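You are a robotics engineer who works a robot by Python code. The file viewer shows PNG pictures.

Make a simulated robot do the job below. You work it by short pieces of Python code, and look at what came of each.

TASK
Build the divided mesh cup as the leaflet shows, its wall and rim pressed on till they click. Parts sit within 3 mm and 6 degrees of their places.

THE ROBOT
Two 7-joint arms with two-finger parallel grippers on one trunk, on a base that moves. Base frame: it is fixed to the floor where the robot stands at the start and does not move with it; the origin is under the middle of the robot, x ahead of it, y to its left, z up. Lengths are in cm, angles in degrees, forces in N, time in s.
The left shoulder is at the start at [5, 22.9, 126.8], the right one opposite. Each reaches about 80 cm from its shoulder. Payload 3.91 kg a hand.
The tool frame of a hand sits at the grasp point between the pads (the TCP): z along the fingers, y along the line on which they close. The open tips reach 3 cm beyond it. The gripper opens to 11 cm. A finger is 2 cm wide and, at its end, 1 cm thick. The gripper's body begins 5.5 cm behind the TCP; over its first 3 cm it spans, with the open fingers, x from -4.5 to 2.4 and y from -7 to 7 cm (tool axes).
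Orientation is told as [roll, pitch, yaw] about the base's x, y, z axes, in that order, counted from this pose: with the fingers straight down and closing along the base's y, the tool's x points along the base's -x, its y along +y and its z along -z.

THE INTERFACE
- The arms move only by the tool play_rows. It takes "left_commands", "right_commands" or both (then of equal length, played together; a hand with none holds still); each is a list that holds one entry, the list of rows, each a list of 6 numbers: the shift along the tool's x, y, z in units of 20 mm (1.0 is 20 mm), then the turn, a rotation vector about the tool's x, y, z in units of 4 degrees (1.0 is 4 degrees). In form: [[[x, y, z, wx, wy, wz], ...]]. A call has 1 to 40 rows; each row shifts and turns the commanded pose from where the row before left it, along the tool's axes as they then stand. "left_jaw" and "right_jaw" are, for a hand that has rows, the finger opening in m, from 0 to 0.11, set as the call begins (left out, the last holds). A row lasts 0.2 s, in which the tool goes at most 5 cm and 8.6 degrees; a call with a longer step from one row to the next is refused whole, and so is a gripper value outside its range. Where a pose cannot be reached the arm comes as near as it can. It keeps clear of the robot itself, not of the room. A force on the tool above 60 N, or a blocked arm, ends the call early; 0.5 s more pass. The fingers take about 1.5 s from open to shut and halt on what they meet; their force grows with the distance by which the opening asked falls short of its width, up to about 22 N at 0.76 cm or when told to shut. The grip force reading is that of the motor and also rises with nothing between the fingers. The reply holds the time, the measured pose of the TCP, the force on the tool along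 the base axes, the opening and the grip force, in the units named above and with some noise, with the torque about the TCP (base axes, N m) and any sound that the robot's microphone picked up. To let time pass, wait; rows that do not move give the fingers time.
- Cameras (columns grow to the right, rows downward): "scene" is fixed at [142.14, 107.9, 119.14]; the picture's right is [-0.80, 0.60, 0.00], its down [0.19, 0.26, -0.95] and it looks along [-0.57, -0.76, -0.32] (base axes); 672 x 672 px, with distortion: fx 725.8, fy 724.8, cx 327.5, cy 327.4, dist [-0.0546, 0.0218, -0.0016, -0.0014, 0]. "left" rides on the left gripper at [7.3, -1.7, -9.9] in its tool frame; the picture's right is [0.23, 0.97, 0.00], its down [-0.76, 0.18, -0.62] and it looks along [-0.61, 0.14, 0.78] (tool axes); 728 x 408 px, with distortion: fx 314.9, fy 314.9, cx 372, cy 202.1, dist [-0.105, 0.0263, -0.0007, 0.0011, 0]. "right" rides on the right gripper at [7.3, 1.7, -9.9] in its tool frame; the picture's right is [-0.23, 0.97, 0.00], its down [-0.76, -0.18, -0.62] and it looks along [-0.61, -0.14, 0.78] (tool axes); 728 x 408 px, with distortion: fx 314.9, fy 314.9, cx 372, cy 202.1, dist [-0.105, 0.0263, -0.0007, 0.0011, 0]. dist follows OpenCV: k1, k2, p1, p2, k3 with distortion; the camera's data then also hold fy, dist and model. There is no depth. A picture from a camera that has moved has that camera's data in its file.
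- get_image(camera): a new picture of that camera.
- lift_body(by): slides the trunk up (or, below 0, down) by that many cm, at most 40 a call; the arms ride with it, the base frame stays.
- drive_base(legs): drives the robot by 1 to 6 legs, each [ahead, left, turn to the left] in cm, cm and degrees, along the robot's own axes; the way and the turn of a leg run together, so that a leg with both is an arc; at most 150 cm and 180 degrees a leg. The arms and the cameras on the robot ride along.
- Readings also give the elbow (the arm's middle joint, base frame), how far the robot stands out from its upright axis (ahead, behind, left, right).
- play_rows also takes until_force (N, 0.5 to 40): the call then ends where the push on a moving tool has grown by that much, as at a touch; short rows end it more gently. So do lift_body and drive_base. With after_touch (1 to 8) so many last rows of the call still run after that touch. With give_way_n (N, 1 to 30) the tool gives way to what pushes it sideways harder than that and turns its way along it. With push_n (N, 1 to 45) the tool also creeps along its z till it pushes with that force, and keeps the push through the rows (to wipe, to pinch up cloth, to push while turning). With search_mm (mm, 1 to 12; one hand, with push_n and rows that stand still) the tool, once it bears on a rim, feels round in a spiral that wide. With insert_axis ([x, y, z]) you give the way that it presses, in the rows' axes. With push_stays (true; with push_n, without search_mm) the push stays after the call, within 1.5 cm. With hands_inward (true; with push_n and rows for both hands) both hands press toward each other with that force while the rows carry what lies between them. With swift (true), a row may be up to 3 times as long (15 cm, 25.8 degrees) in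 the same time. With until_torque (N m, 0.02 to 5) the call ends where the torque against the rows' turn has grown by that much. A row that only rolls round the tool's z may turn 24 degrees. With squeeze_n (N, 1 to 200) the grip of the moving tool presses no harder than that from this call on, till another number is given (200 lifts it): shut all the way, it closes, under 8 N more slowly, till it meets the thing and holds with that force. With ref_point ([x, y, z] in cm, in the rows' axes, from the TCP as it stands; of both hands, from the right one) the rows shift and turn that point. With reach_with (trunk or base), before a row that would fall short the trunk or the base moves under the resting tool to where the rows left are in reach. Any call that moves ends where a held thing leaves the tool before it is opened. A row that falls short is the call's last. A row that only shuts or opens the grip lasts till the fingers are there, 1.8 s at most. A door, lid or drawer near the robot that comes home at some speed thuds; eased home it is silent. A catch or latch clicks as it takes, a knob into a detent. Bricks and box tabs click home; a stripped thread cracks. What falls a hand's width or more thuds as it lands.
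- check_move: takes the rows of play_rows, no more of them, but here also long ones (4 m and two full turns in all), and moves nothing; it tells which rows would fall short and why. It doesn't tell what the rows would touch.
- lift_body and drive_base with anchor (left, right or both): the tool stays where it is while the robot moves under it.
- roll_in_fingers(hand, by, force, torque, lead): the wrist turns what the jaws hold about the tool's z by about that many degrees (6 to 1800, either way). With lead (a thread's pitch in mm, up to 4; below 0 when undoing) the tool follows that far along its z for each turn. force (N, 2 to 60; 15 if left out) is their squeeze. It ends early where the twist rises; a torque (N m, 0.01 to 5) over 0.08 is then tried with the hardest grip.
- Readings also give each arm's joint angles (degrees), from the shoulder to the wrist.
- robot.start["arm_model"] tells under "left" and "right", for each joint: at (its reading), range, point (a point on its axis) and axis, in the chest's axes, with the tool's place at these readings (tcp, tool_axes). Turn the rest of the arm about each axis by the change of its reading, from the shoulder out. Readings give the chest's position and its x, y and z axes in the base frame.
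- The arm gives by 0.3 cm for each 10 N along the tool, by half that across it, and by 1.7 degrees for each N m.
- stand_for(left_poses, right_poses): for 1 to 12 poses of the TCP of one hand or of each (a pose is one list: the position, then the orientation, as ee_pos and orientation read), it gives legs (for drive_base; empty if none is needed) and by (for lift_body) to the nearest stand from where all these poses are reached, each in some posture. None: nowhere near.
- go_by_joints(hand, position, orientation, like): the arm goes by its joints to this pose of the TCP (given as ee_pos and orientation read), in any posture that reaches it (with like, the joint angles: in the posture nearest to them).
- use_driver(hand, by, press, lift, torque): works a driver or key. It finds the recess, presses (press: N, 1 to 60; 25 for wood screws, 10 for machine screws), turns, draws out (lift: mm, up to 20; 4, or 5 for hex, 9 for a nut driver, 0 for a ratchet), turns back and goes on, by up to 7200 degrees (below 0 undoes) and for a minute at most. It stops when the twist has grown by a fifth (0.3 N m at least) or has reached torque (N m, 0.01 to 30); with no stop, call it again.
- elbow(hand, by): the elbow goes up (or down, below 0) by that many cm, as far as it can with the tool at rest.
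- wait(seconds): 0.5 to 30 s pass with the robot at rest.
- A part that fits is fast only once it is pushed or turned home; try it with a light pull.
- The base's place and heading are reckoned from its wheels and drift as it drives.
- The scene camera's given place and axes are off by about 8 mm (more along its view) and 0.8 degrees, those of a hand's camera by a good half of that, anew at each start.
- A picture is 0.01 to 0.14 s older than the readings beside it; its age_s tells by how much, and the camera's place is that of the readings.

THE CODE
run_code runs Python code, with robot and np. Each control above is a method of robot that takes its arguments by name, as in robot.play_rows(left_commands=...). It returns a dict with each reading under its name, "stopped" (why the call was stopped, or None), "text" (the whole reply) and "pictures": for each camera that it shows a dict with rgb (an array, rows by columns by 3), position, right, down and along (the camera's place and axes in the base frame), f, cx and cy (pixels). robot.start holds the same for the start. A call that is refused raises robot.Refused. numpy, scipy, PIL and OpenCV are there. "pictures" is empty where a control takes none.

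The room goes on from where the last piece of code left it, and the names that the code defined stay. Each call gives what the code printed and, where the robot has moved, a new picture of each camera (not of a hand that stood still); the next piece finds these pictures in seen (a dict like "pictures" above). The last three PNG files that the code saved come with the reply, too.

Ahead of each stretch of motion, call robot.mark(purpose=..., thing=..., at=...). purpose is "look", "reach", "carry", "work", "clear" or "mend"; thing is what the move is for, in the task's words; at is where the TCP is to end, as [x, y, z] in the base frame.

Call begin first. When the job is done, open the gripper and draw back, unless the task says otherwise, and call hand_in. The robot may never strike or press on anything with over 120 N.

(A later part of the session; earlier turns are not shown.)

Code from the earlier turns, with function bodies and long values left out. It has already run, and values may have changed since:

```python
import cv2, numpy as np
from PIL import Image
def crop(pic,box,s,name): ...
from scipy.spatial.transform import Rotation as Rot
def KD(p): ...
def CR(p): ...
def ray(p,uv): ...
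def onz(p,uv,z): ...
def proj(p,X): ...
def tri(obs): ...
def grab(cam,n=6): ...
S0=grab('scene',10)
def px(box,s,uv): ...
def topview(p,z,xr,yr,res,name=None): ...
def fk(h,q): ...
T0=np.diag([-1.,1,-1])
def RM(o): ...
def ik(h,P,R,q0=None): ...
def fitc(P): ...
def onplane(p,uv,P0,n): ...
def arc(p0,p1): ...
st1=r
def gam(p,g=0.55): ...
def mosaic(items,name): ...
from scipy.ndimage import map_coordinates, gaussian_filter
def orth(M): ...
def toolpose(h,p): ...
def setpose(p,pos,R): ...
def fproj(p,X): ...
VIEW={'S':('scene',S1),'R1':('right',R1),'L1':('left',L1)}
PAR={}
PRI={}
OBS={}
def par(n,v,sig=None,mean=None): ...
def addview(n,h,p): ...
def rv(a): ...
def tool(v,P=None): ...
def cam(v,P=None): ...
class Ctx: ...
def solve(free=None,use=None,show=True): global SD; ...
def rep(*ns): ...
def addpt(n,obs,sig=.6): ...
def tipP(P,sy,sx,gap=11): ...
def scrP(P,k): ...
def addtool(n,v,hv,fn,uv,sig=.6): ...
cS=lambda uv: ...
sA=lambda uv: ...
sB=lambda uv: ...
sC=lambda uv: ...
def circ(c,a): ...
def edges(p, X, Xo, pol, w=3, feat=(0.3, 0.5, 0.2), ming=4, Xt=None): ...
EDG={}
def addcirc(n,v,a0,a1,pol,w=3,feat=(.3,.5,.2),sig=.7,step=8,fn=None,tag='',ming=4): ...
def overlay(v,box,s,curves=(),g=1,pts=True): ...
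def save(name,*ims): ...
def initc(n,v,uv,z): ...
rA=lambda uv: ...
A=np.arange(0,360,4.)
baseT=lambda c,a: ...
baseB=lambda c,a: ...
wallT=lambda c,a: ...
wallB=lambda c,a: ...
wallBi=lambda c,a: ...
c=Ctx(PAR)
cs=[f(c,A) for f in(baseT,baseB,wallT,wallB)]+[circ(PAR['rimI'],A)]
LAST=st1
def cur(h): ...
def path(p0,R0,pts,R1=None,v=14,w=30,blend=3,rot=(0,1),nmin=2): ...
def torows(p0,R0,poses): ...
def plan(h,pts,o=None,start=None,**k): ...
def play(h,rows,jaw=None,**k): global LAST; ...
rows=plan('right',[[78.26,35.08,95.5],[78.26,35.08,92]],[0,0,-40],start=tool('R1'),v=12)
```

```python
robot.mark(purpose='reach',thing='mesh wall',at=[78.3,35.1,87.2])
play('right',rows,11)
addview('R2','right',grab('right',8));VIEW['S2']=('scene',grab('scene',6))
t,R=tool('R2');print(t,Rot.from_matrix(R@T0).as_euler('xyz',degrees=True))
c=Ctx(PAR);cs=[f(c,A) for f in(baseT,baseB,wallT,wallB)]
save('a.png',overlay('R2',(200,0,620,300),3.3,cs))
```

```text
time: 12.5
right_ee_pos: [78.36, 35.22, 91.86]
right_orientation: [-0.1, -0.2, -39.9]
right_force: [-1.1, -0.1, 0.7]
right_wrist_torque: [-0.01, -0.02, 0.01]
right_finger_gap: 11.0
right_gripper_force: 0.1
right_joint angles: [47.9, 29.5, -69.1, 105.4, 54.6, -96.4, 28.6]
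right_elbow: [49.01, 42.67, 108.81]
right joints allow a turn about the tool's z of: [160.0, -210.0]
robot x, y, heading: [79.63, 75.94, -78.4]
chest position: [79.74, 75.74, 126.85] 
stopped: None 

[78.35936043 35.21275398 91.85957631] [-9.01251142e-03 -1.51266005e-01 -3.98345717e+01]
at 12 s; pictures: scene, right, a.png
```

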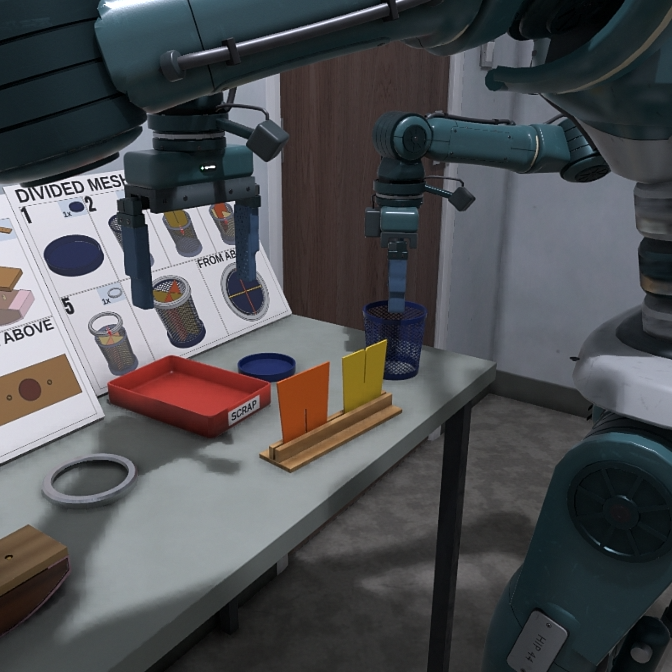

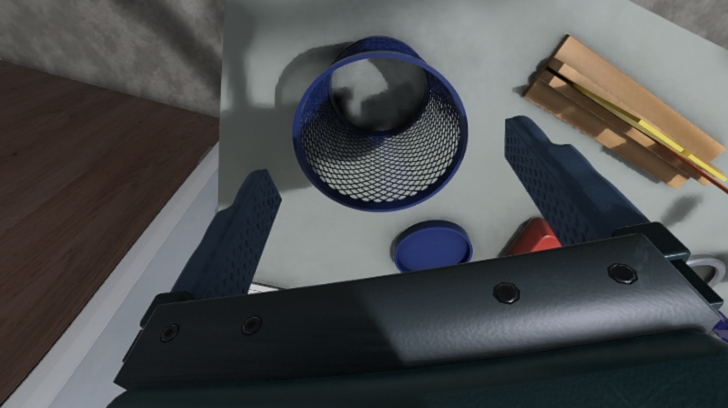

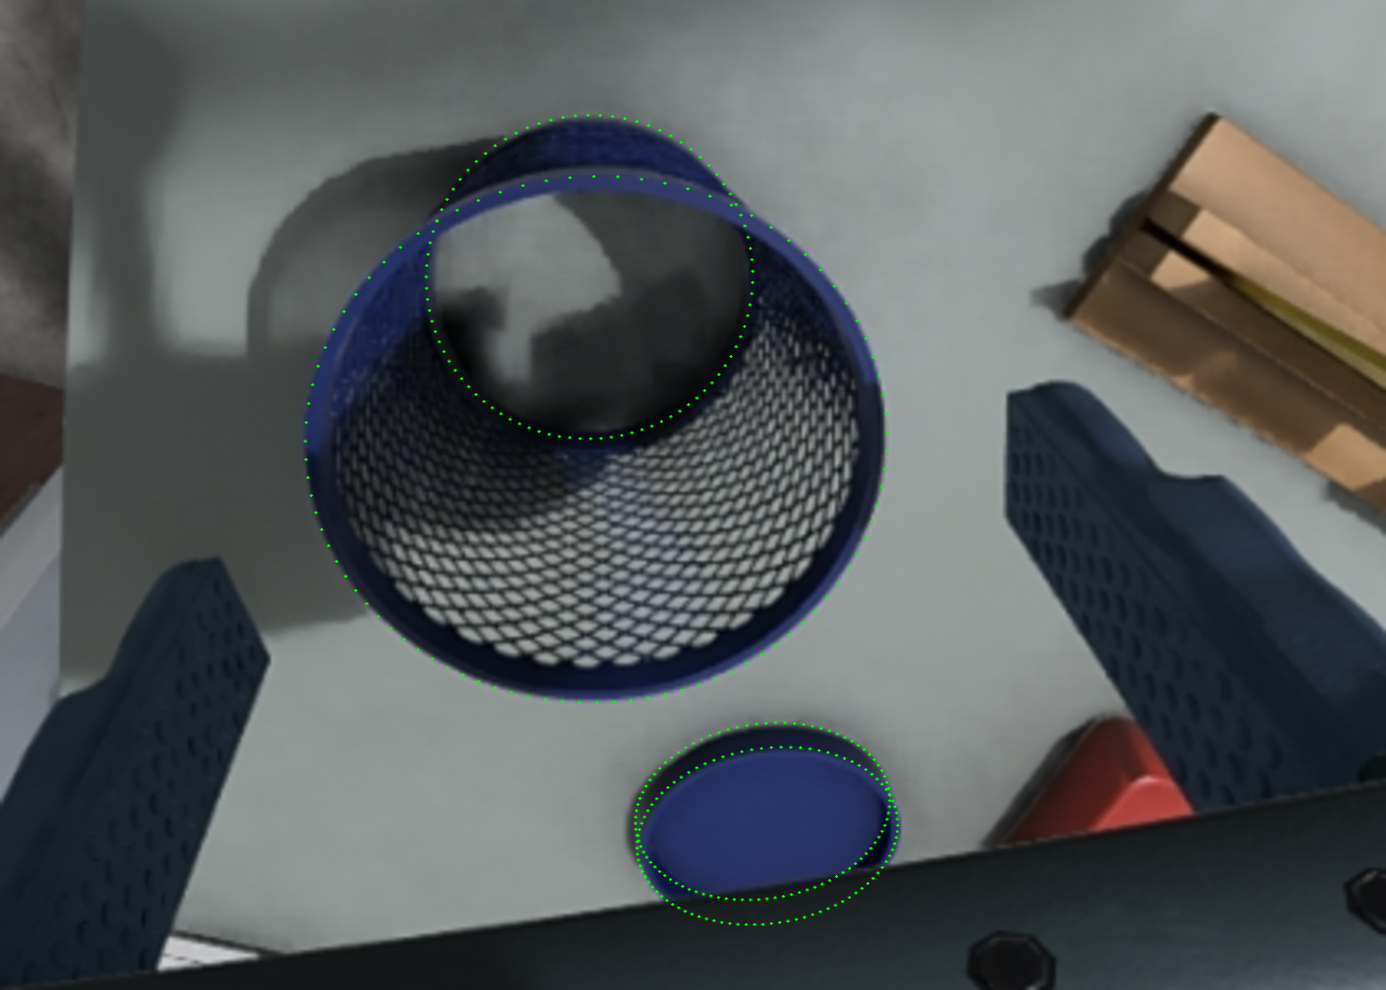

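```python
def worst(th=.9):
    c=Ctx(PAR);d={k:round(float(np.sqrt(np.mean(np.square(OBS[k](c))))),2) for k in OBS};print({k:v for k,v in d.items() if v>th})
addcirc('wallT','R2',-150,75,1,2.5,fn=wallT);addcirc('wallB','R2',100,185,1,2.5,fn=wallB);addcirc('baseB','R2',70,215,1,2.5,fn=baseB)
r2=lambda uv:px((200,0),3.3,uv)
addpt('rk2',[('S',sB((910,646))),('R2',r2((1218,114)))],.8)
solve(show=False);worst(.6);rep('scene','right','left','tip','zt','base','wall','nR2','nR1')
R2b=grab('right',1);print(toolpose('right',R2b)[0], seen['right']['position'], VIEW['R2'][1]['position'])
```

```text
{'tip-11:L1L1': 0.77, 'tip-1-1:L1L1': 0.63, 'tip-1-1:SR1': 1.14, 'tip11:SR1': 0.82, 'baseB:R2': 1.17}
scene [ 0.218  0.148  0.233  1.068 -0.418  1.119] +- [0.13 0.26 0.23 0.13 0.08 0.1 ]
right [ 0.118 -0.456  0.057  0.101  0.883  0.089] +- [0.04 0.02 0.19 0.07 0.14 0.1 ]
left [ 0.289  0.191 -0.127  0.044 -0.502 -0.299] +- [0.05 0.03 0.19 0.08 0.14 0.09]
tip [0.955 2.924 0.076] +- [0.01 0.2  0.03]
zt [77.932] +- [0.2]
base [93.277 24.886  1.039  4.176] +- [0.05 0.07 0.06 0.03]
wall [78.248 35.105  9.22   4.497  3.691  3.538] +- [0.04 0.05 0.05 0.02 0.03 0.03]
nR2 [0.    0.02  0.012 0.039 0.023 0.02 ] +- [0.03 0.03 0.04 0.05 0.05 0.05]
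nR1 [-0.007  0.    -0.027 -0.016  0.005 -0.022] +- [0.03 0.03 0.04 0.05 0.05 0.05]
[78.35936043 35.21275398 91.85957631] [ 73.83  41.22 101.76] [ 73.83  41.22 101.76]
at 12 s; pictures: none, as the robot has not moved
```

```python
par('base',list(PAR['base'])+[4.1])
baseB=lambda c,a:circ([*c.P['base'][:2],c.P['zt'][0],c.P['base'][4]],a)
addcirc('baseB','L1',40,125,1,2,fn=baseB);addcirc('baseB','S0',62,80,1,2,fn=baseB,step=4);addcirc('baseB','R2',80,200,1,2.5,fn=baseB)
solve(show=False);worst(.6);rep('right','zt','base','wall')
W=PAR['wall'][:2].copy()
rows=plan('right',[[*W,87.2]],[0,0,-40],start=tool('R2'),v=7)
play('right',rows)
play('right',[[0]*6]*2,8.0)
addview('R3','right',grab('right',8));VIEW['S3']=('scene',grab('scene',6))
t,R=tool('R3');print(t,Rot.from_matrix(R@T0).as_euler('xyz',degrees=True))
c=Ctx(PAR);cs=[f(c,A) for f in(wallT,wallB)]
save('a.png',overlay('R3',(200,0,620,320),3.3,cs))
```

```text
{'tip-11:L1L1': 0.75, 'tip-1-1:L1L1': 0.62, 'tip-1-1:SR1': 1.1, 'tip11:SR1': 0.84, 'baseB:R2': 0.99}
right [ 0.125 -0.457  0.055  0.1    0.86   0.081] +- [0.05 0.02 0.19 0.07 0.15 0.1 ]
zt [77.918] +- [0.2]
base [93.283 24.912  1.092  4.167  4.117] +- [0.05 0.07 0.06 0.03 0.05]
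wall [78.246 35.103  9.246  4.493  3.679  3.538] +- [0.04 0.05 0.05 0.02 0.03 0.03]
time: 13.8
right_ee_pos: [78.16, 35.13, 87.37]
right_orientation: [-0.1, -0.1, -40.0]
right_force: [-0.1, -0.5, 0.4]
right_wrist_torque: [0.0, 0.01, 0.0]
right_finger_gap: 11.0
right_gripper_force: 0.1
right_joint angles: [44.5, 28.9, -71.2, 100.2, 50.7, -90.6, 26.0]
right_elbow: [49.2, 43.97, 107.34]
right joints allow a turn about the tool's z of: [180.0, -210.0]
robot x, y, heading: [79.63, 75.94, -78.4]
chest position: [79.74, 75.74, 126.85] 
stopped: None 

time: 14.8
right_ee_pos: [78.16, 35.13, 87.34]
right_orientation: [-0.1, 0.3, -40.0]
right_force: [-1.5, 0.2, 0.2]
right_mean force: [-0.08, -0.11, 0.23]
right_wrist_torque: [-0.01, 0.02, -0.04]
right_finger_gap: 8.91
right_gripper_force: 19.4
right_joint angles: [44.6, 28.8, -71.3, 100.0, 50.8, -90.8, 26.0]
right_elbow: [49.54, 43.83, 107.18]
right joints allow a turn about the tool's z of: [180.0, -210.0]
robot x, y, heading: [79.63, 75.94, -78.4]
chest position: [79.74, 75.75, 126.85] 
stopped: None 

[78.07786291 35.07700108 87.39704144] [-1.91417853e-02  1.85090533e-01 -3.99845657e+01]
at 15 s; pictures: scene, right, a.png
```

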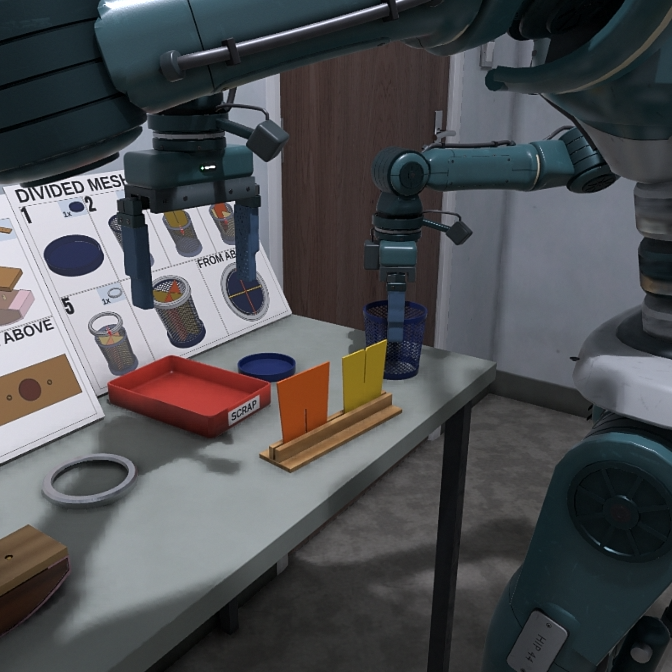

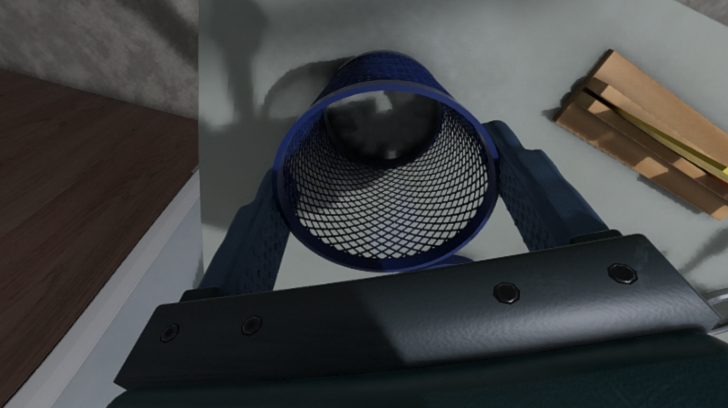

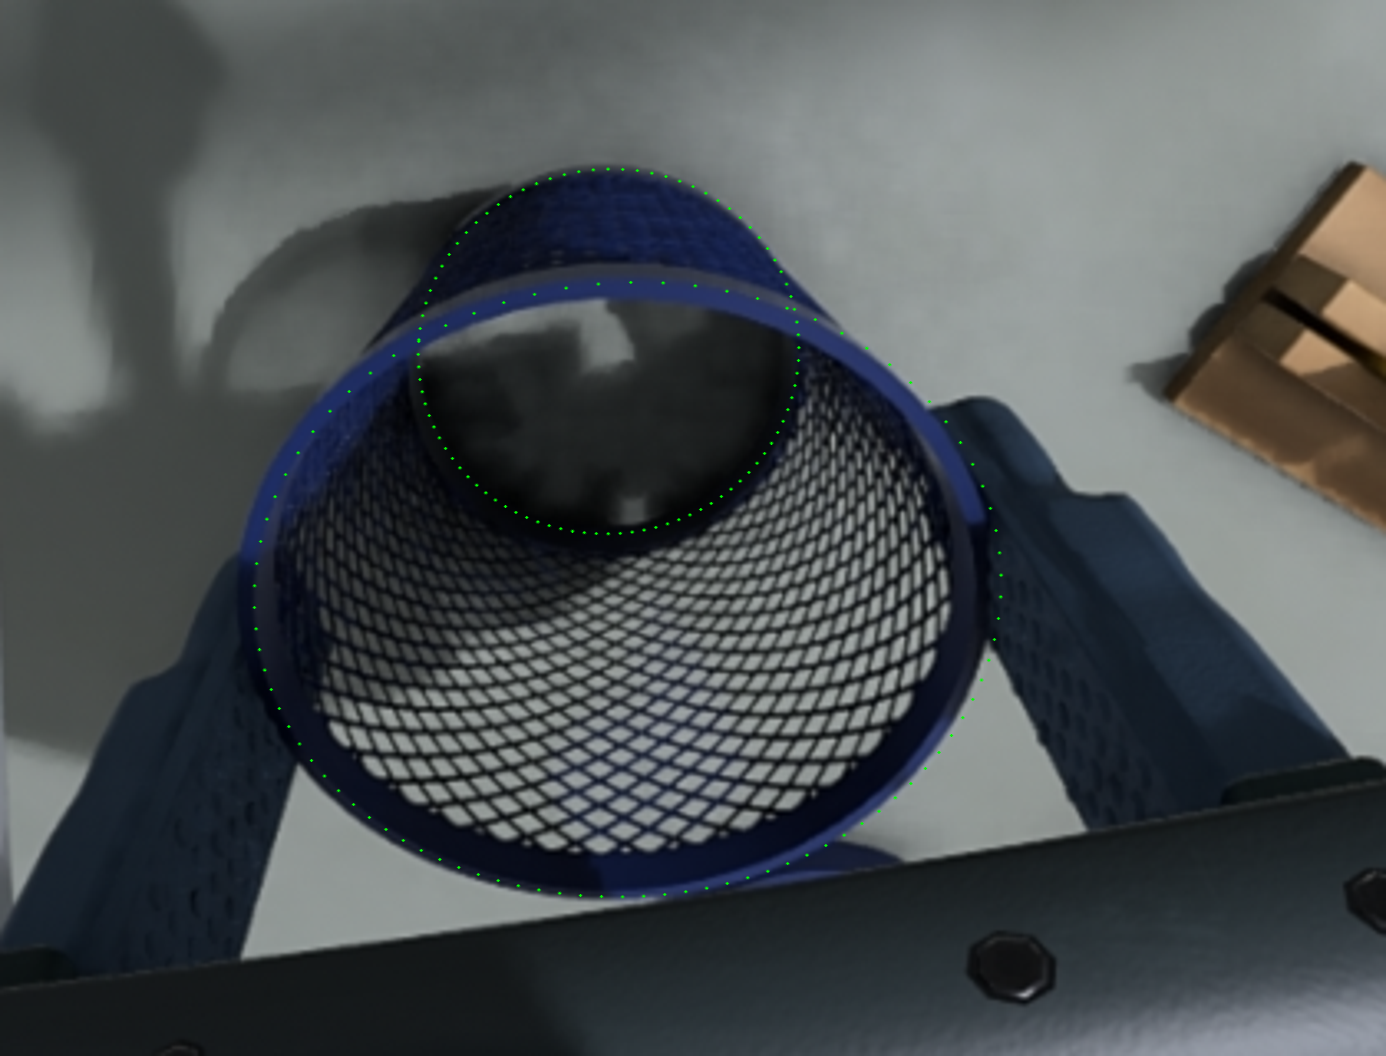

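```python
Bc=PAR['base'][:2].copy()
robot.mark(purpose='carry',thing='mesh wall',at=[*map(float,Bc),87.6])
p0=(tool('R3')[0]+cur('right')[0])/2;R0_=RM([0,0,-40])
tg=np.r_[Bc,89.2]-RM([0,0,-20])@[-.08,0,0]
rows=plan('right',[p0+[0,0,3.5],tg+[0,0,1.7],tg],[0,0,-20],start=(p0,R0_),v=12,blend=2.5)
play('right',rows+[[0]*6])
def snap(n,h='right',others=False):
    addview(h[0].upper()+str(n),h,grab(h,8));VIEW['S'+str(n)]=('scene',grab('scene',8))
    if others:
        o='left' if h=='right' else 'right';addview(o[0].upper()+str(n),o,grab(o,8))
    t,R=tool(h[0].upper()+str(n));print('tool from cam',t.round(2),Rot.from_matrix(R@T0).as_euler('xyz',degrees=True).round(2))
snap(4,others=True)
c=Ctx(PAR);cs=[f(c,A) for f in(baseT,baseB)]
save('a.png',overlay('R4',(250,20,530,290),4.3,cs,g=.6));save('b.png',overlay('S4',(215,270,320,395),7,cs,g=.7),overlay('L4',(40,110,200,260),4,cs,g=.7))
```

```text
time: 17.4
right_ee_pos: [93.16, 24.69, 89.09]
right_orientation: [-0.2, 0.3, -20.1]
right_force: [-0.3, -0.5, -0.1]
right_wrist_torque: [-0.01, 0.0, 0.01]
right_finger_gap: 8.91
right_gripper_force: 19.9
right_joint angles: [60.7, -4.5, -72.2, 47.6, 55.2, -84.3, -8.8]
right_elbow: [68.27, 40.55, 112.49]
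right joints allow a turn about the tool's z of: [190.0, -160.0]
robot x, y, heading: [79.63, 75.94, -78.4]
chest position: [79.74, 75.75, 126.85] 
stopped: None 

tool from cam [93.09 24.67 88.92] [ -0.19   0.3  -20.11]
at 17 s; pictures: scene, right, a.png, b.png
```

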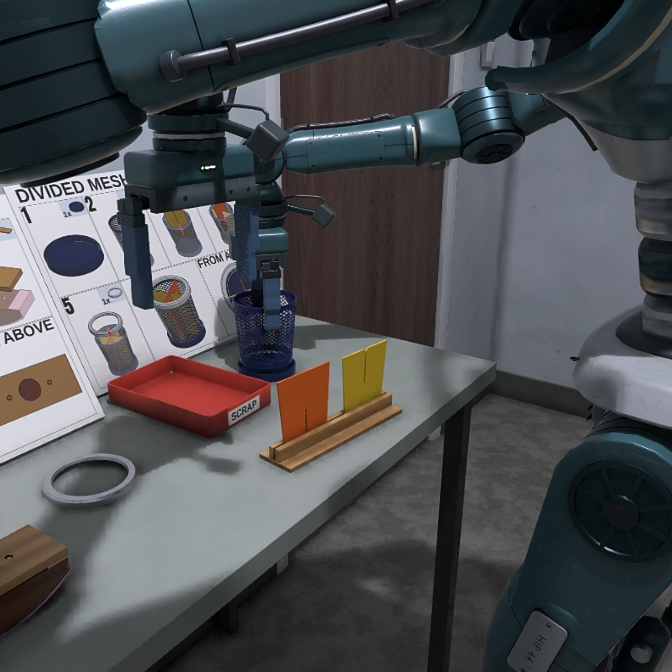

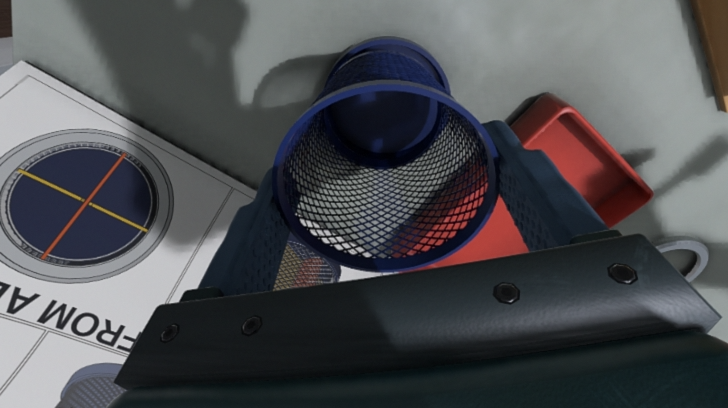

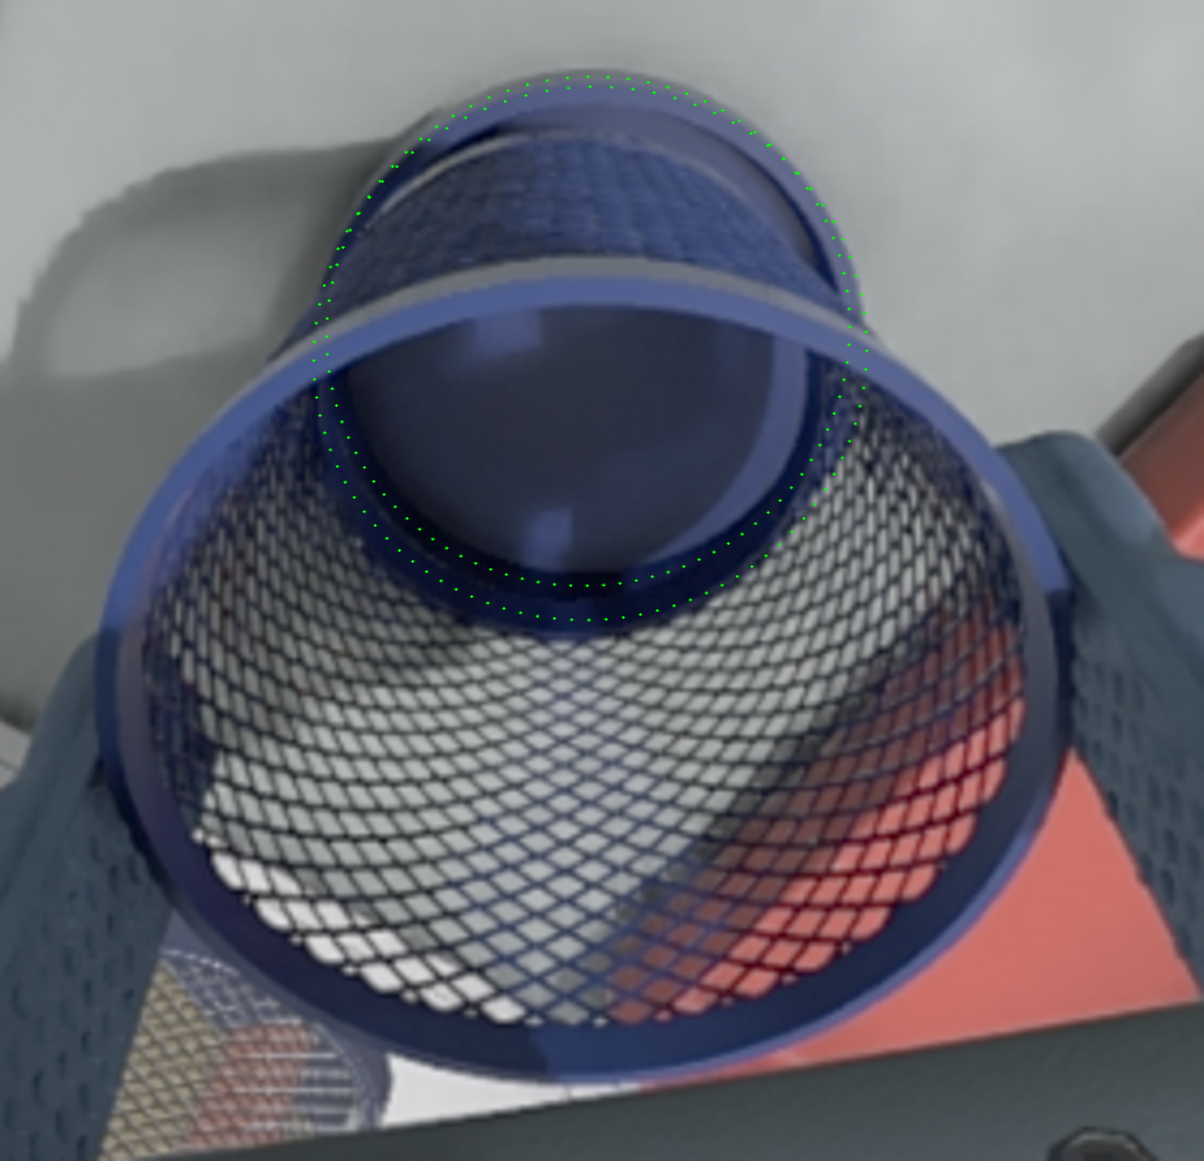

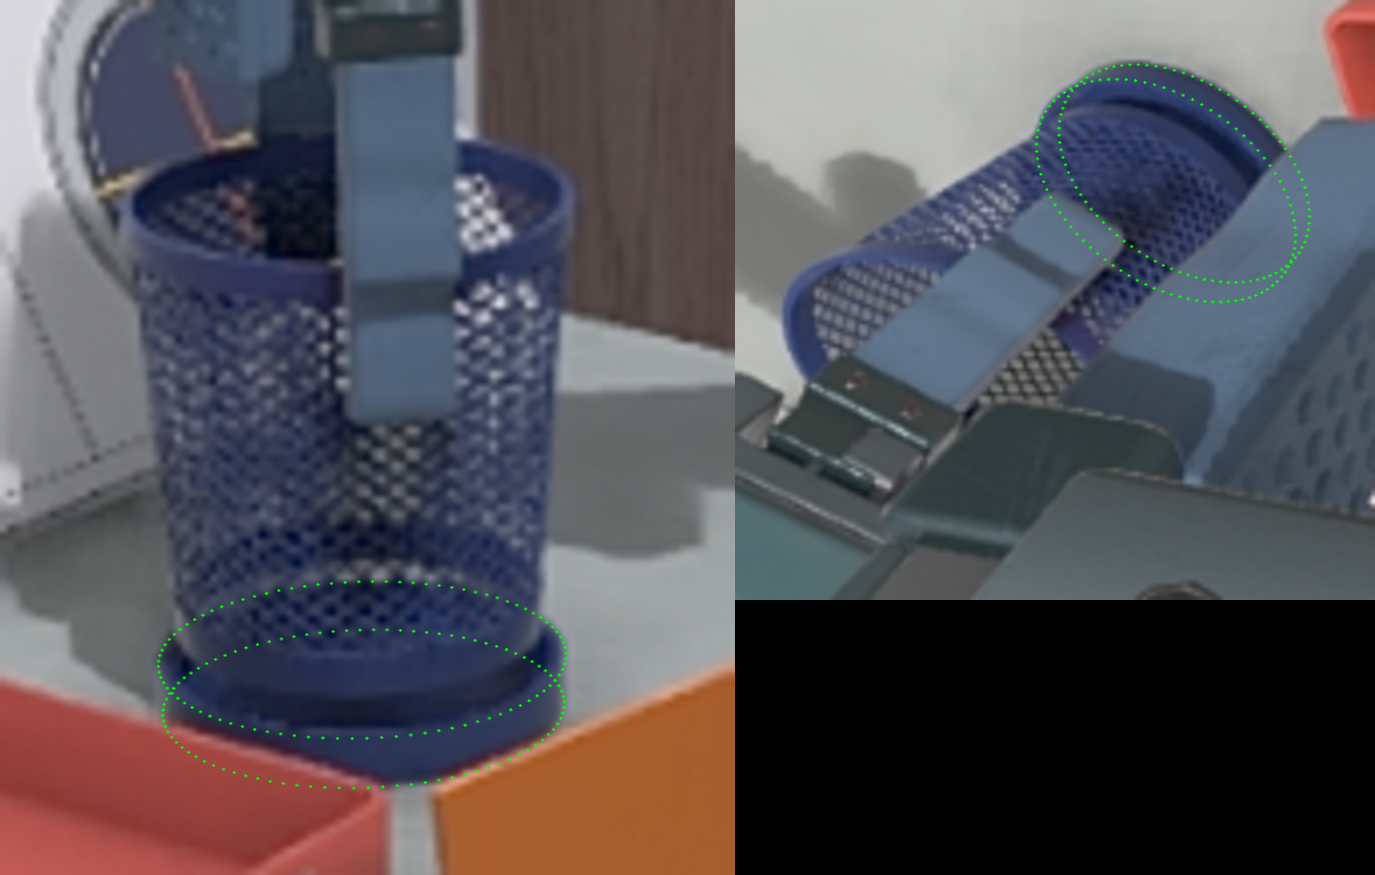

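```python
def addview(n,h,p):
    VIEW[n]=(h,p);par('n'+n,np.zeros(6),[.07]*3+[.06]*3)
def addee(v,pos):
    pos=np.array(pos,float);OBS['ee:'+v]=lambda c:(tool(v,c.P)[0]-pos)/.07
for k in list(PRI):
    if k[:2] in('nR','nL'):PRI[k]=(np.zeros(6),np.array([.07]*3+[.06]*3))
addee('R1',st1['right_ee_pos']);addee('L1',st1['left_ee_pos']);addee('R2',[78.36,35.22,91.86]);addee('R4',LAST['right_ee_pos']);addee('L4',LAST['left_ee_pos'])
OBS['sameL4']=lambda c:np.r_[(tool('L4',c.P)[0]-tool('L1',c.P)[0])/.03]
def tcirc(o,h,r_,a):
    a=np.radians(a);return o[:3]+np.c_[r_*np.cos(a),r_*np.sin(a),np.full(len(a),h)]@rv([o[3],o[4],0]).T
par('hw',[93.15,24.66,79.55,0,0]);par('wallri',[4.28])
hT=lambda c,a:tcirc(c.P['hw'],c.P['wall'][2],c.P['wall'][3],a)
hTi=lambda c,a:tcirc(c.P['hw'],c.P['wall'][2],c.P['wallri'][0],a)
hB=lambda c,a:tcirc(c.P['hw'],0,c.P['wall'][4],a)
hBi=lambda c,a:tcirc(c.P['hw'],0,c.P['wall'][5],a)
addpt('cross',[('R4',(87,201.5))],1)
for w in (3,1.8):
    addcirc('hT','R4',-75,45,1,w,fn=hT);addcirc('hTi','R4',105,235,1,w,fn=hTi,ming=2)
    addcirc('hBi','R4',-15,75,-1,w*.7,fn=hBi,ming=1.5)
    addcirc('baseB','R4',120,190,1,w,fn=baseB,step=5);addcirc('baseT','R4',85,115,1,w,fn=baseT,step=5);addcirc('baseT','R4',205,225,1,w,fn=baseT,step=5,tag='b',ming=2)
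    addcirc('hT','S4',150,200,-1,w,feat=(-.5,0,1),fn=hT);addcirc('hT','S4',310,335,1,w,fn=hT,tag='b');addcirc('hT','L4',140,200,1,w,fn=hT)
    solve(show=False)
worst(.6);rep('right','zt','base','wall','wallri','hw','nR4');print(tool('R4')[0])
c=Ctx(PAR);cs=[f(c,A) for f in(baseT,hT,hB,hBi)]
save('a.png',overlay('R4',(250,20,530,290),4.3,cs,g=.6));save('b.png',overlay('S4',(215,270,320,395),7,cs[:3],g=.7),overlay('L4',(40,110,200,260),4,cs[:3],g=.7))
```

```text
{'tip-11:L1L1': 0.79, 'tip-1-1:SR1': 1.04, 'tip11:SR1': 0.78, 'wallB:R2': 0.62, 'baseB:R2': 0.98, 'ee:R1': 0.8, 'ee:R4': 1.16, 'hTi:R4': 0.69, 'baseB:R4': 0.75, 'baseT:R4': 0.62, 'baseTb:R4': 0.82, 'hTb:S4': 1.0}
right [ 0.111 -0.454  0.058  0.121  0.857  0.101] +- [0.04 0.02 0.19 0.07 0.12 0.1 ]
zt [77.996] +- [0.2]
base [93.256 24.936  1.105  4.152  4.115] +- [0.04 0.05 0.06 0.02 0.03]
wall [78.254 35.11   9.241  4.474  3.667  3.522] +- [0.04 0.04 0.05 0.02 0.03 0.03]
wallri [4.183] +- [0.04]
hw [93.085 24.654 79.675 -0.458 -0.188] +- [0.05 0.06 0.21 0.23 0.26]
nR4 [ 0.053  0.004  0.033 -0.007 -0.005 -0.004] +- [0.04 0.04 0.05 0.06 0.06 0.06]
[93.14041739 24.67480183 88.95121348]
at 17 s; pictures: a.png, b.png
```

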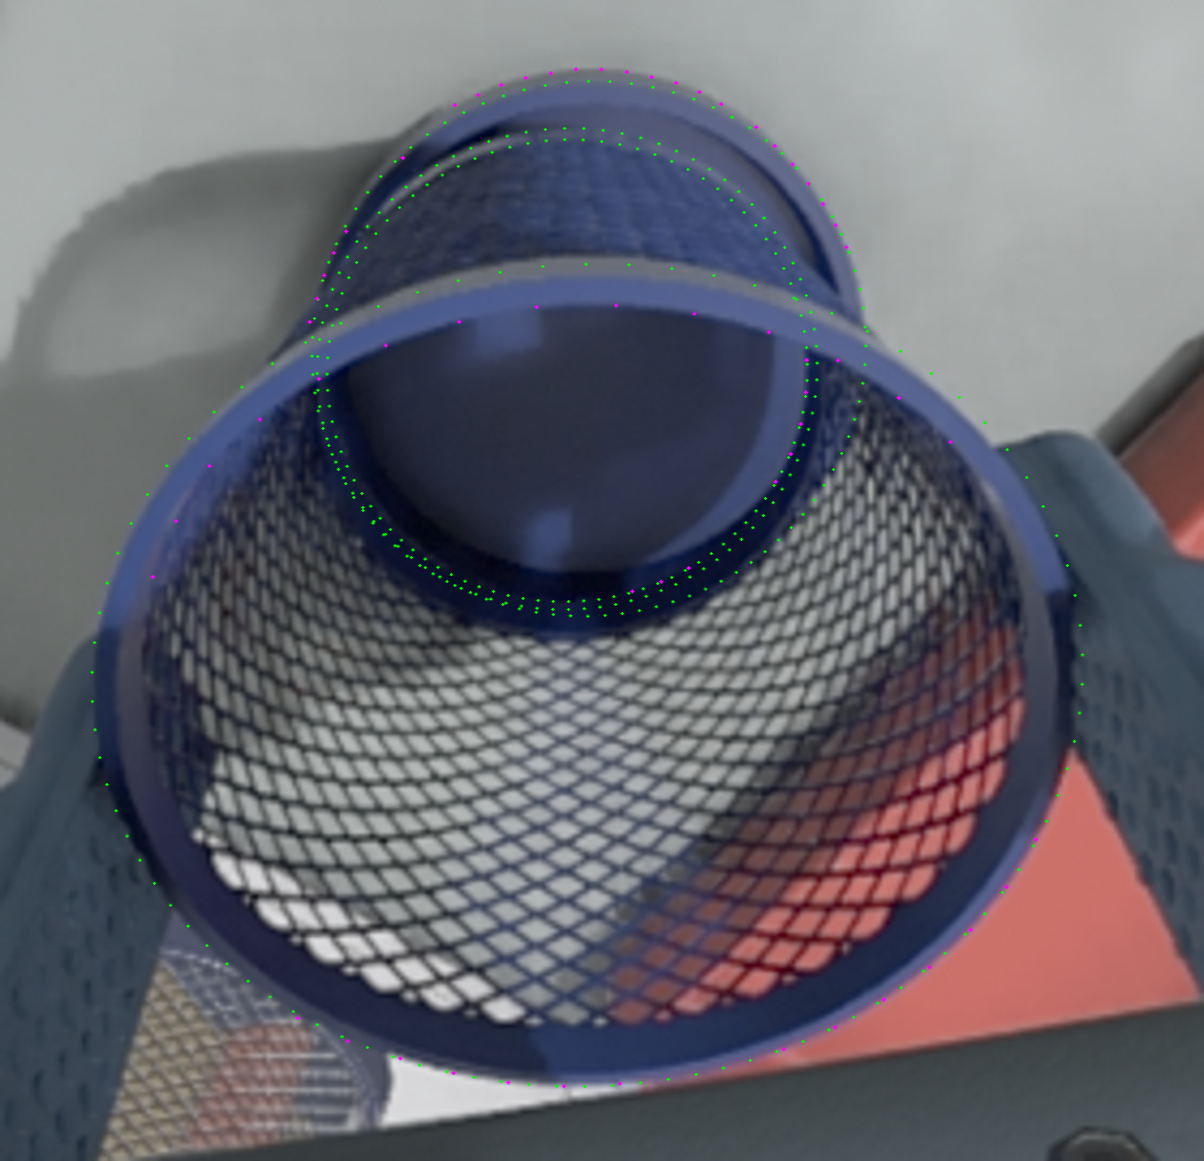

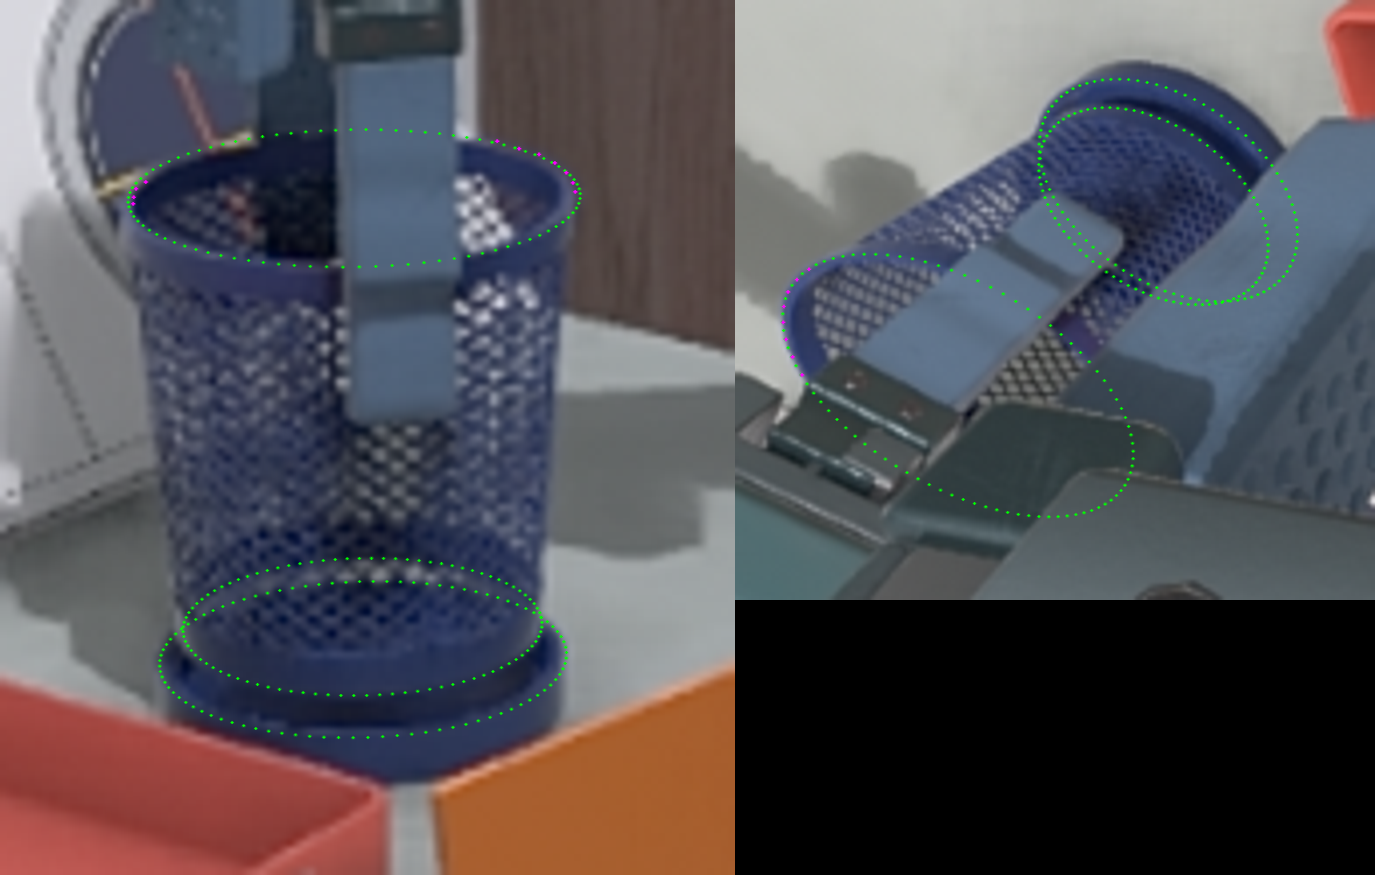

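```python
def drop(*pre):
    for k in list(OBS):
        if k.startswith(pre): OBS.pop(k);EDG.pop(k,None)
drop('hT','hB');PAR.pop('hw');PAR.pop('wallri')
def wrow(h,d,w=(0,0,0)):
    R=cur(h)[1];return [float(x) for x in np.r_[R.T@np.array(d)/2,R.T@np.array(w)/4]]
rows=[wrow('right',[.07,.2,-.05]),wrow('right',[.03,.09,-.1])]+[wrow('right',[0,0,-.15])]*10
play('right',rows,until_force=6)
```

```text
time: 20.1
right_ee_pos: [93.46, 25.04, 87.64]
right_orientation: [-0.1, 0.3, -20.0]
right_force: [0.1, 1.2, 4.2]
right_wrist_torque: [0.06, 0.01, 0.0]
right_finger_gap: 8.91
right_gripper_force: 18.9
right_joint angles: [59.6, -5.5, -72.5, 45.7, 54.5, -82.6, -9.3]
right_elbow: [68.47, 41.01, 111.98]
right joints allow a turn about the tool's z of: [190.0, -160.0]
robot x, y, heading: [79.63, 75.95, -78.4]
chest position: [79.82, 75.89, 126.83]
heard: snap 
stopped: None
at 20 s; pictures: scene, right
```

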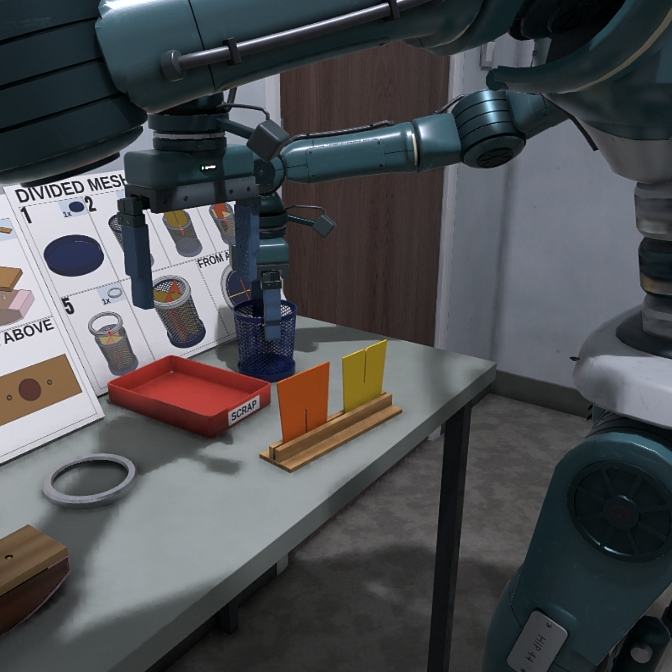

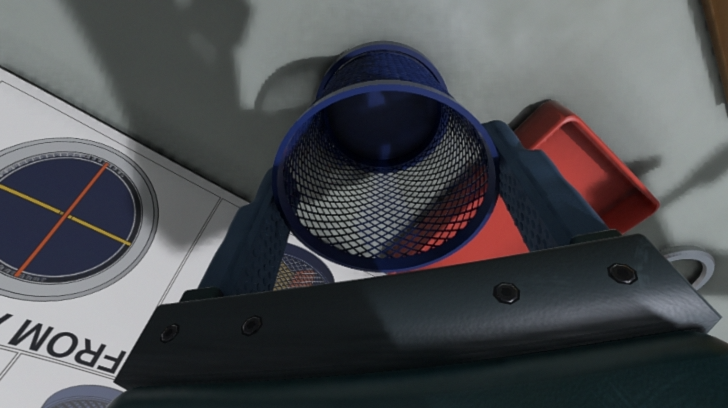

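```python
snap(5)
robot.mark(purpose='work',thing='mesh wall',at=[93.4,25.0,87.6])
play('right',[wrow('right',[0,0,-.1])]*3+[[0]*6]*2)
robot.mark(purpose='work',thing='mesh wall',at=[93.4,25.0,88.2])
play('right',[wrow('right',[0,0,.35])]*3)
snap(6,others=True)
c=Ctx(PAR);cs=[f(c,A) for f in(baseT,baseB)]
save('a.png',overlay('R5',(300,20,470,190),4,g=.6),overlay('R6',(300,20,470,190),4,g=.6));save('b.png',overlay('S5',(215,270,320,395),6,cs,g=.7),overlay('S6',(215,270,320,395),6,cs,g=.7))
```

```text
tool from cam [93.26 25.07 87.71] [ -0.16   0.3  -20.18]
time: 21.2
right_ee_pos: [93.5, 25.01, 87.64]
right_orientation: [-0.1, 0.3, -20.0]
right_force: [-1.5, 1.7, 10.9]
right_mean force: [-2.26, 2.82, 10.6]
right_wrist_torque: [0.13, 0.07, -0.02]
right_finger_gap: 8.91
right_gripper_force: 19.9
right_joint angles: [59.7, -5.8, -72.4, 45.1, 54.5, -82.5, -9.6]
right_elbow: [68.48, 40.77, 111.79]
right joints allow a turn about the tool's z of: [190.0, -160.0]
robot x, y, heading: [79.63, 75.95, -78.4]
chest position: [79.79, 75.94, 126.83] 
stopped: None 

time: 22.3
right_ee_pos: [93.46, 25.08, 88.32]
right_orientation: [-0.2, 0.3, -20.1]
right_force: [0.0, -0.7, 0.3]
right_wrist_torque: [-0.01, 0.01, 0.01]
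right_finger_gap: 8.91
right_gripper_force: 19.9
right_joint angles: [59.9, -5.0, -72.2, 47.1, 54.4, -83.6, -8.6]
right_elbow: [68.4, 40.93, 111.88]
right joints allow a turn about the tool's z of: [190.0, -160.0]
robot x, y, heading: [79.63, 75.94, -78.4]
chest position: [79.69, 75.77, 126.83] 
stopped: None 

tool from cam [93.26 25.1  88.2 ] [ -0.21   0.25 -20.11]
at 22 s; pictures: scene, right, a.png, b.png
```

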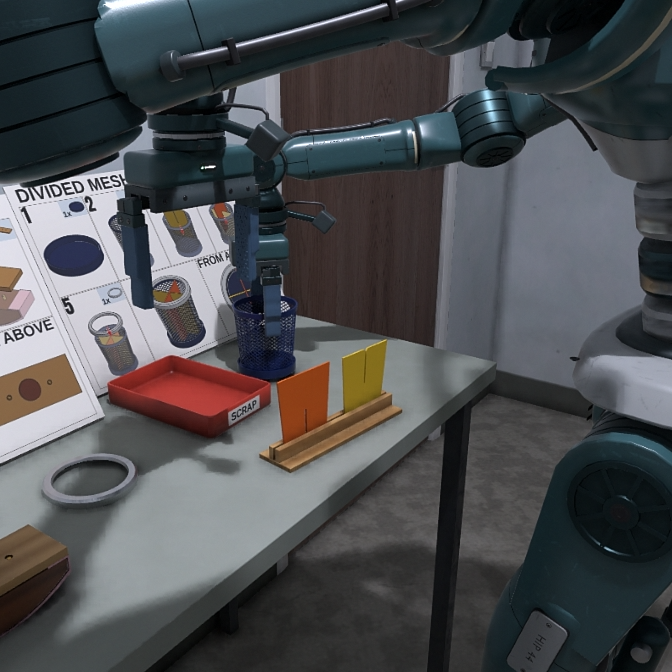

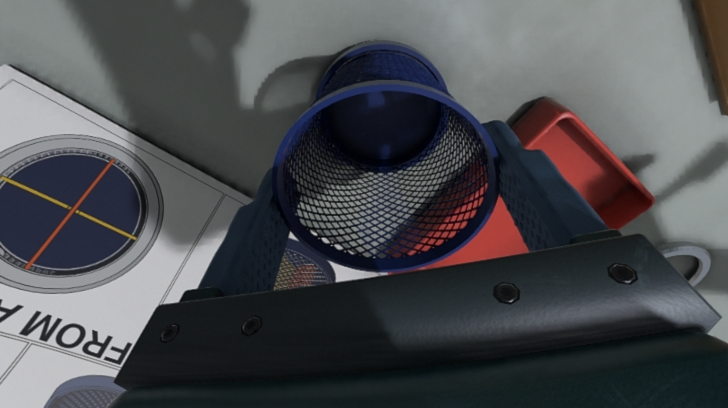

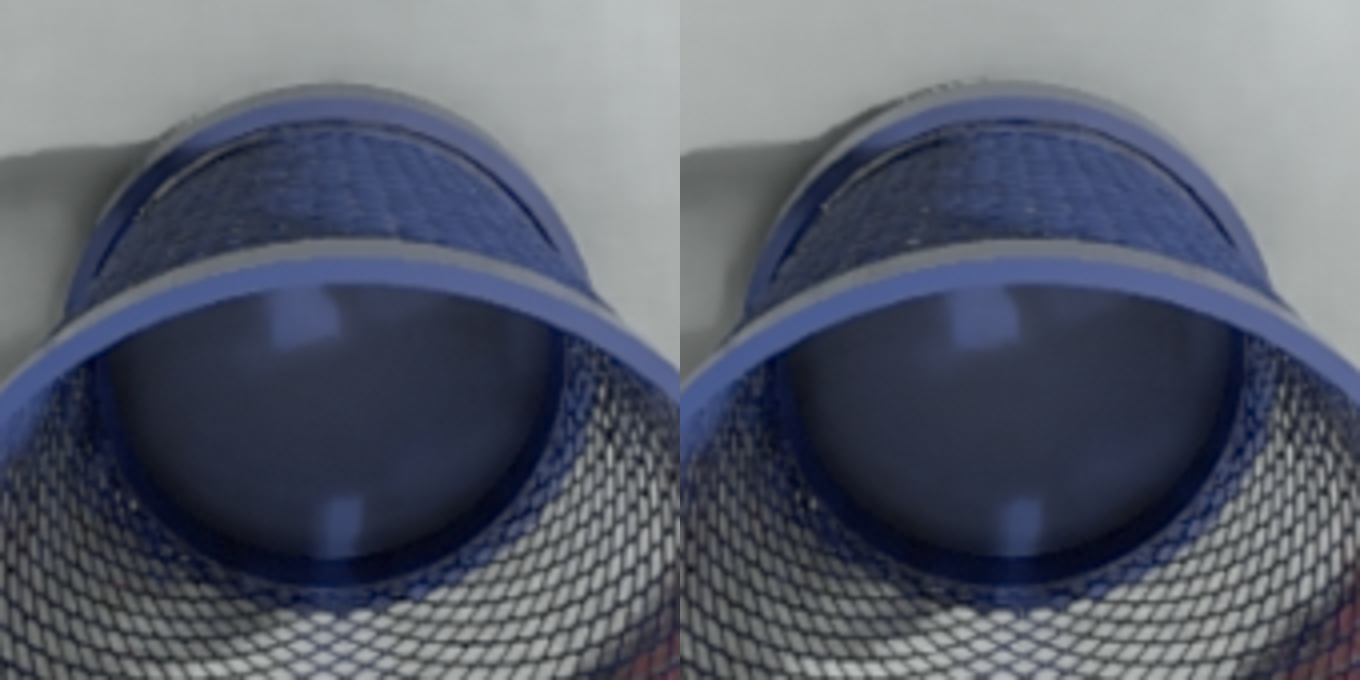

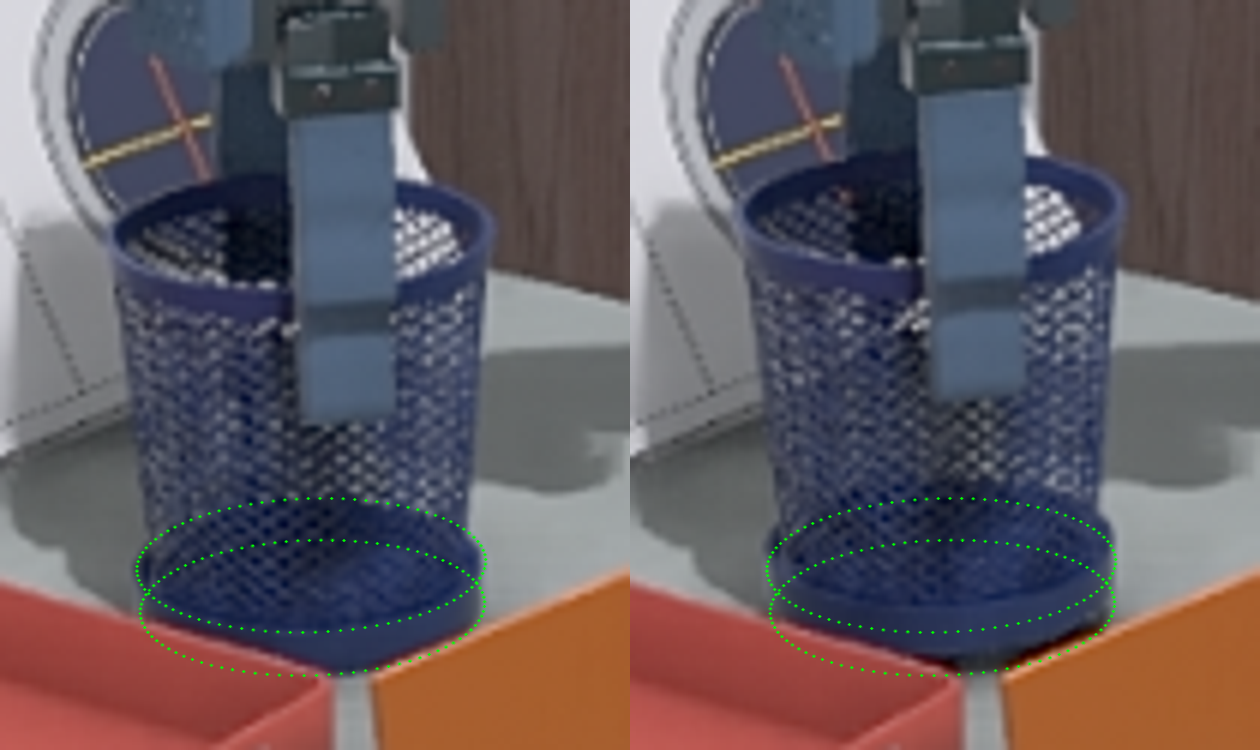

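```python
d=PAR['oB']-PAR['oA'];d[2]=0;d/=np.linalg.norm(d);nrm=np.array([-d[1],d[0],0]);ryaw=np.degrees(np.arctan2(d[1],d[0]))
Yc=onplane(cam('S'),sB([(613,389),(834,297)]),PAR['oA'],nrm);print(ryaw,Yc,np.linalg.norm(Yc[0]-Yc[1]))
Ym=Yc.mean(0)
robot.mark(purpose='carry',thing='mesh wall',at=[93.4,25.05,87.65])
play('right',[wrow('right',[0,0,-.3]),wrow('right',[0,0,-.2]),wrow('right',[0,0,-.14])])
robot.mark(purpose='clear',thing='mesh wall',at=[93.4,25.05,92])
play('right',[[0]*6]*3+[wrow('right',[0,0,z]) for z in(.7,1.4,1.4,.9)],10.6)
snap(7);addee('R7',LAST['right_ee_pos'])
robot.mark(purpose='reach',thing='yellow divider',at=[float(Ym[0]),float(Ym[1]),87.9])
p0,R0_=cur('right')
rows=plan('right',[(p0+[*Ym[:2],92])/2+[0,0,1.5],[*Ym[:2],92]],[0,0,ryaw],start=(p0,RM([0,0,-20])),v=14,blend=8)
play('right',rows+[[0]*6],3.0)
snap(8,others=True);addee('R8',LAST['right_ee_pos'])
save('a.png',overlay('R8',(250,0,530,290),4,[np.linspace(Yc[0],Yc[1],20)],g=.8))
```

```text
11.855239556071357 [[95.19081941 45.49116561 87.34856332]
 [87.04525079 43.78127003 87.33938885]] 8.323107305641626
time: 23.1
right_ee_pos: [93.3, 25.03, 87.79]
right_orientation: [-0.2, 0.3, -20.1]
right_force: [0.3, -0.6, 2.1]
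right_wrist_torque: [-0.02, -0.04, 0.0]
right_finger_gap: 8.91
right_gripper_force: 19.3
right_joint angles: [59.5, -5.4, -72.3, 45.8, 54.2, -82.8, -9.3]
right_elbow: [68.23, 40.91, 111.83]
right joints allow a turn about the tool's z of: [190.0, -160.0]
robot x, y, heading: [79.63, 75.94, -78.4]
chest position: [79.68, 75.8, 126.84] 
stopped: None 

time: 25.2
right_ee_pos: [93.37, 24.98, 91.96]
right_orientation: [0.1, 0.0, -20.1]
right_force: [0.5, 0.4, 0.4]
right_wrist_torque: [-0.01, -0.03, 0.02]
right_finger_gap: 10.6
right_gripper_force: 0.0
right_joint angles: [63.1, -2.6, -72.4, 53.1, 57.6, -87.8, -6.1]
right_elbow: [67.38, 39.66, 113.41]
right joints allow a turn about the tool's z of: [200.0, -170.0]
robot x, y, heading: [79.63, 75.94, -78.4]
chest position: [79.69, 75.78, 126.8] 
stopped: None 

tool from cam [93.29 25.03 92.05] [ 2.000e-02  6.000e-02 -2.013e+01]
time: 27.7
right_ee_pos: [91.09, 44.68, 92.17]
right_orientation: [0.2, 0.0, 11.8]
right_force: [-0.1, 0.0, 0.1]
right_wrist_torque: [0.0, 0.02, 0.0]
right_finger_gap: 2.96
right_gripper_force: 0.1
right_joint angles: [54.0, 7.5, -83.2, 99.9, 55.1, -96.8, -2.1]
right_elbow: [61.41, 41.34, 108.82]
right joints allow a turn about the tool's z of: [190.0, -180.0]
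robot x, y, heading: [79.63, 75.94, -78.4]
chest position: [79.69, 75.77, 126.8] 
stopped: None 

tool from cam [91.06 44.6  92.11] [ 0.17  0.13 11.92]
at 28 s; pictures: scene, right, a.png
```

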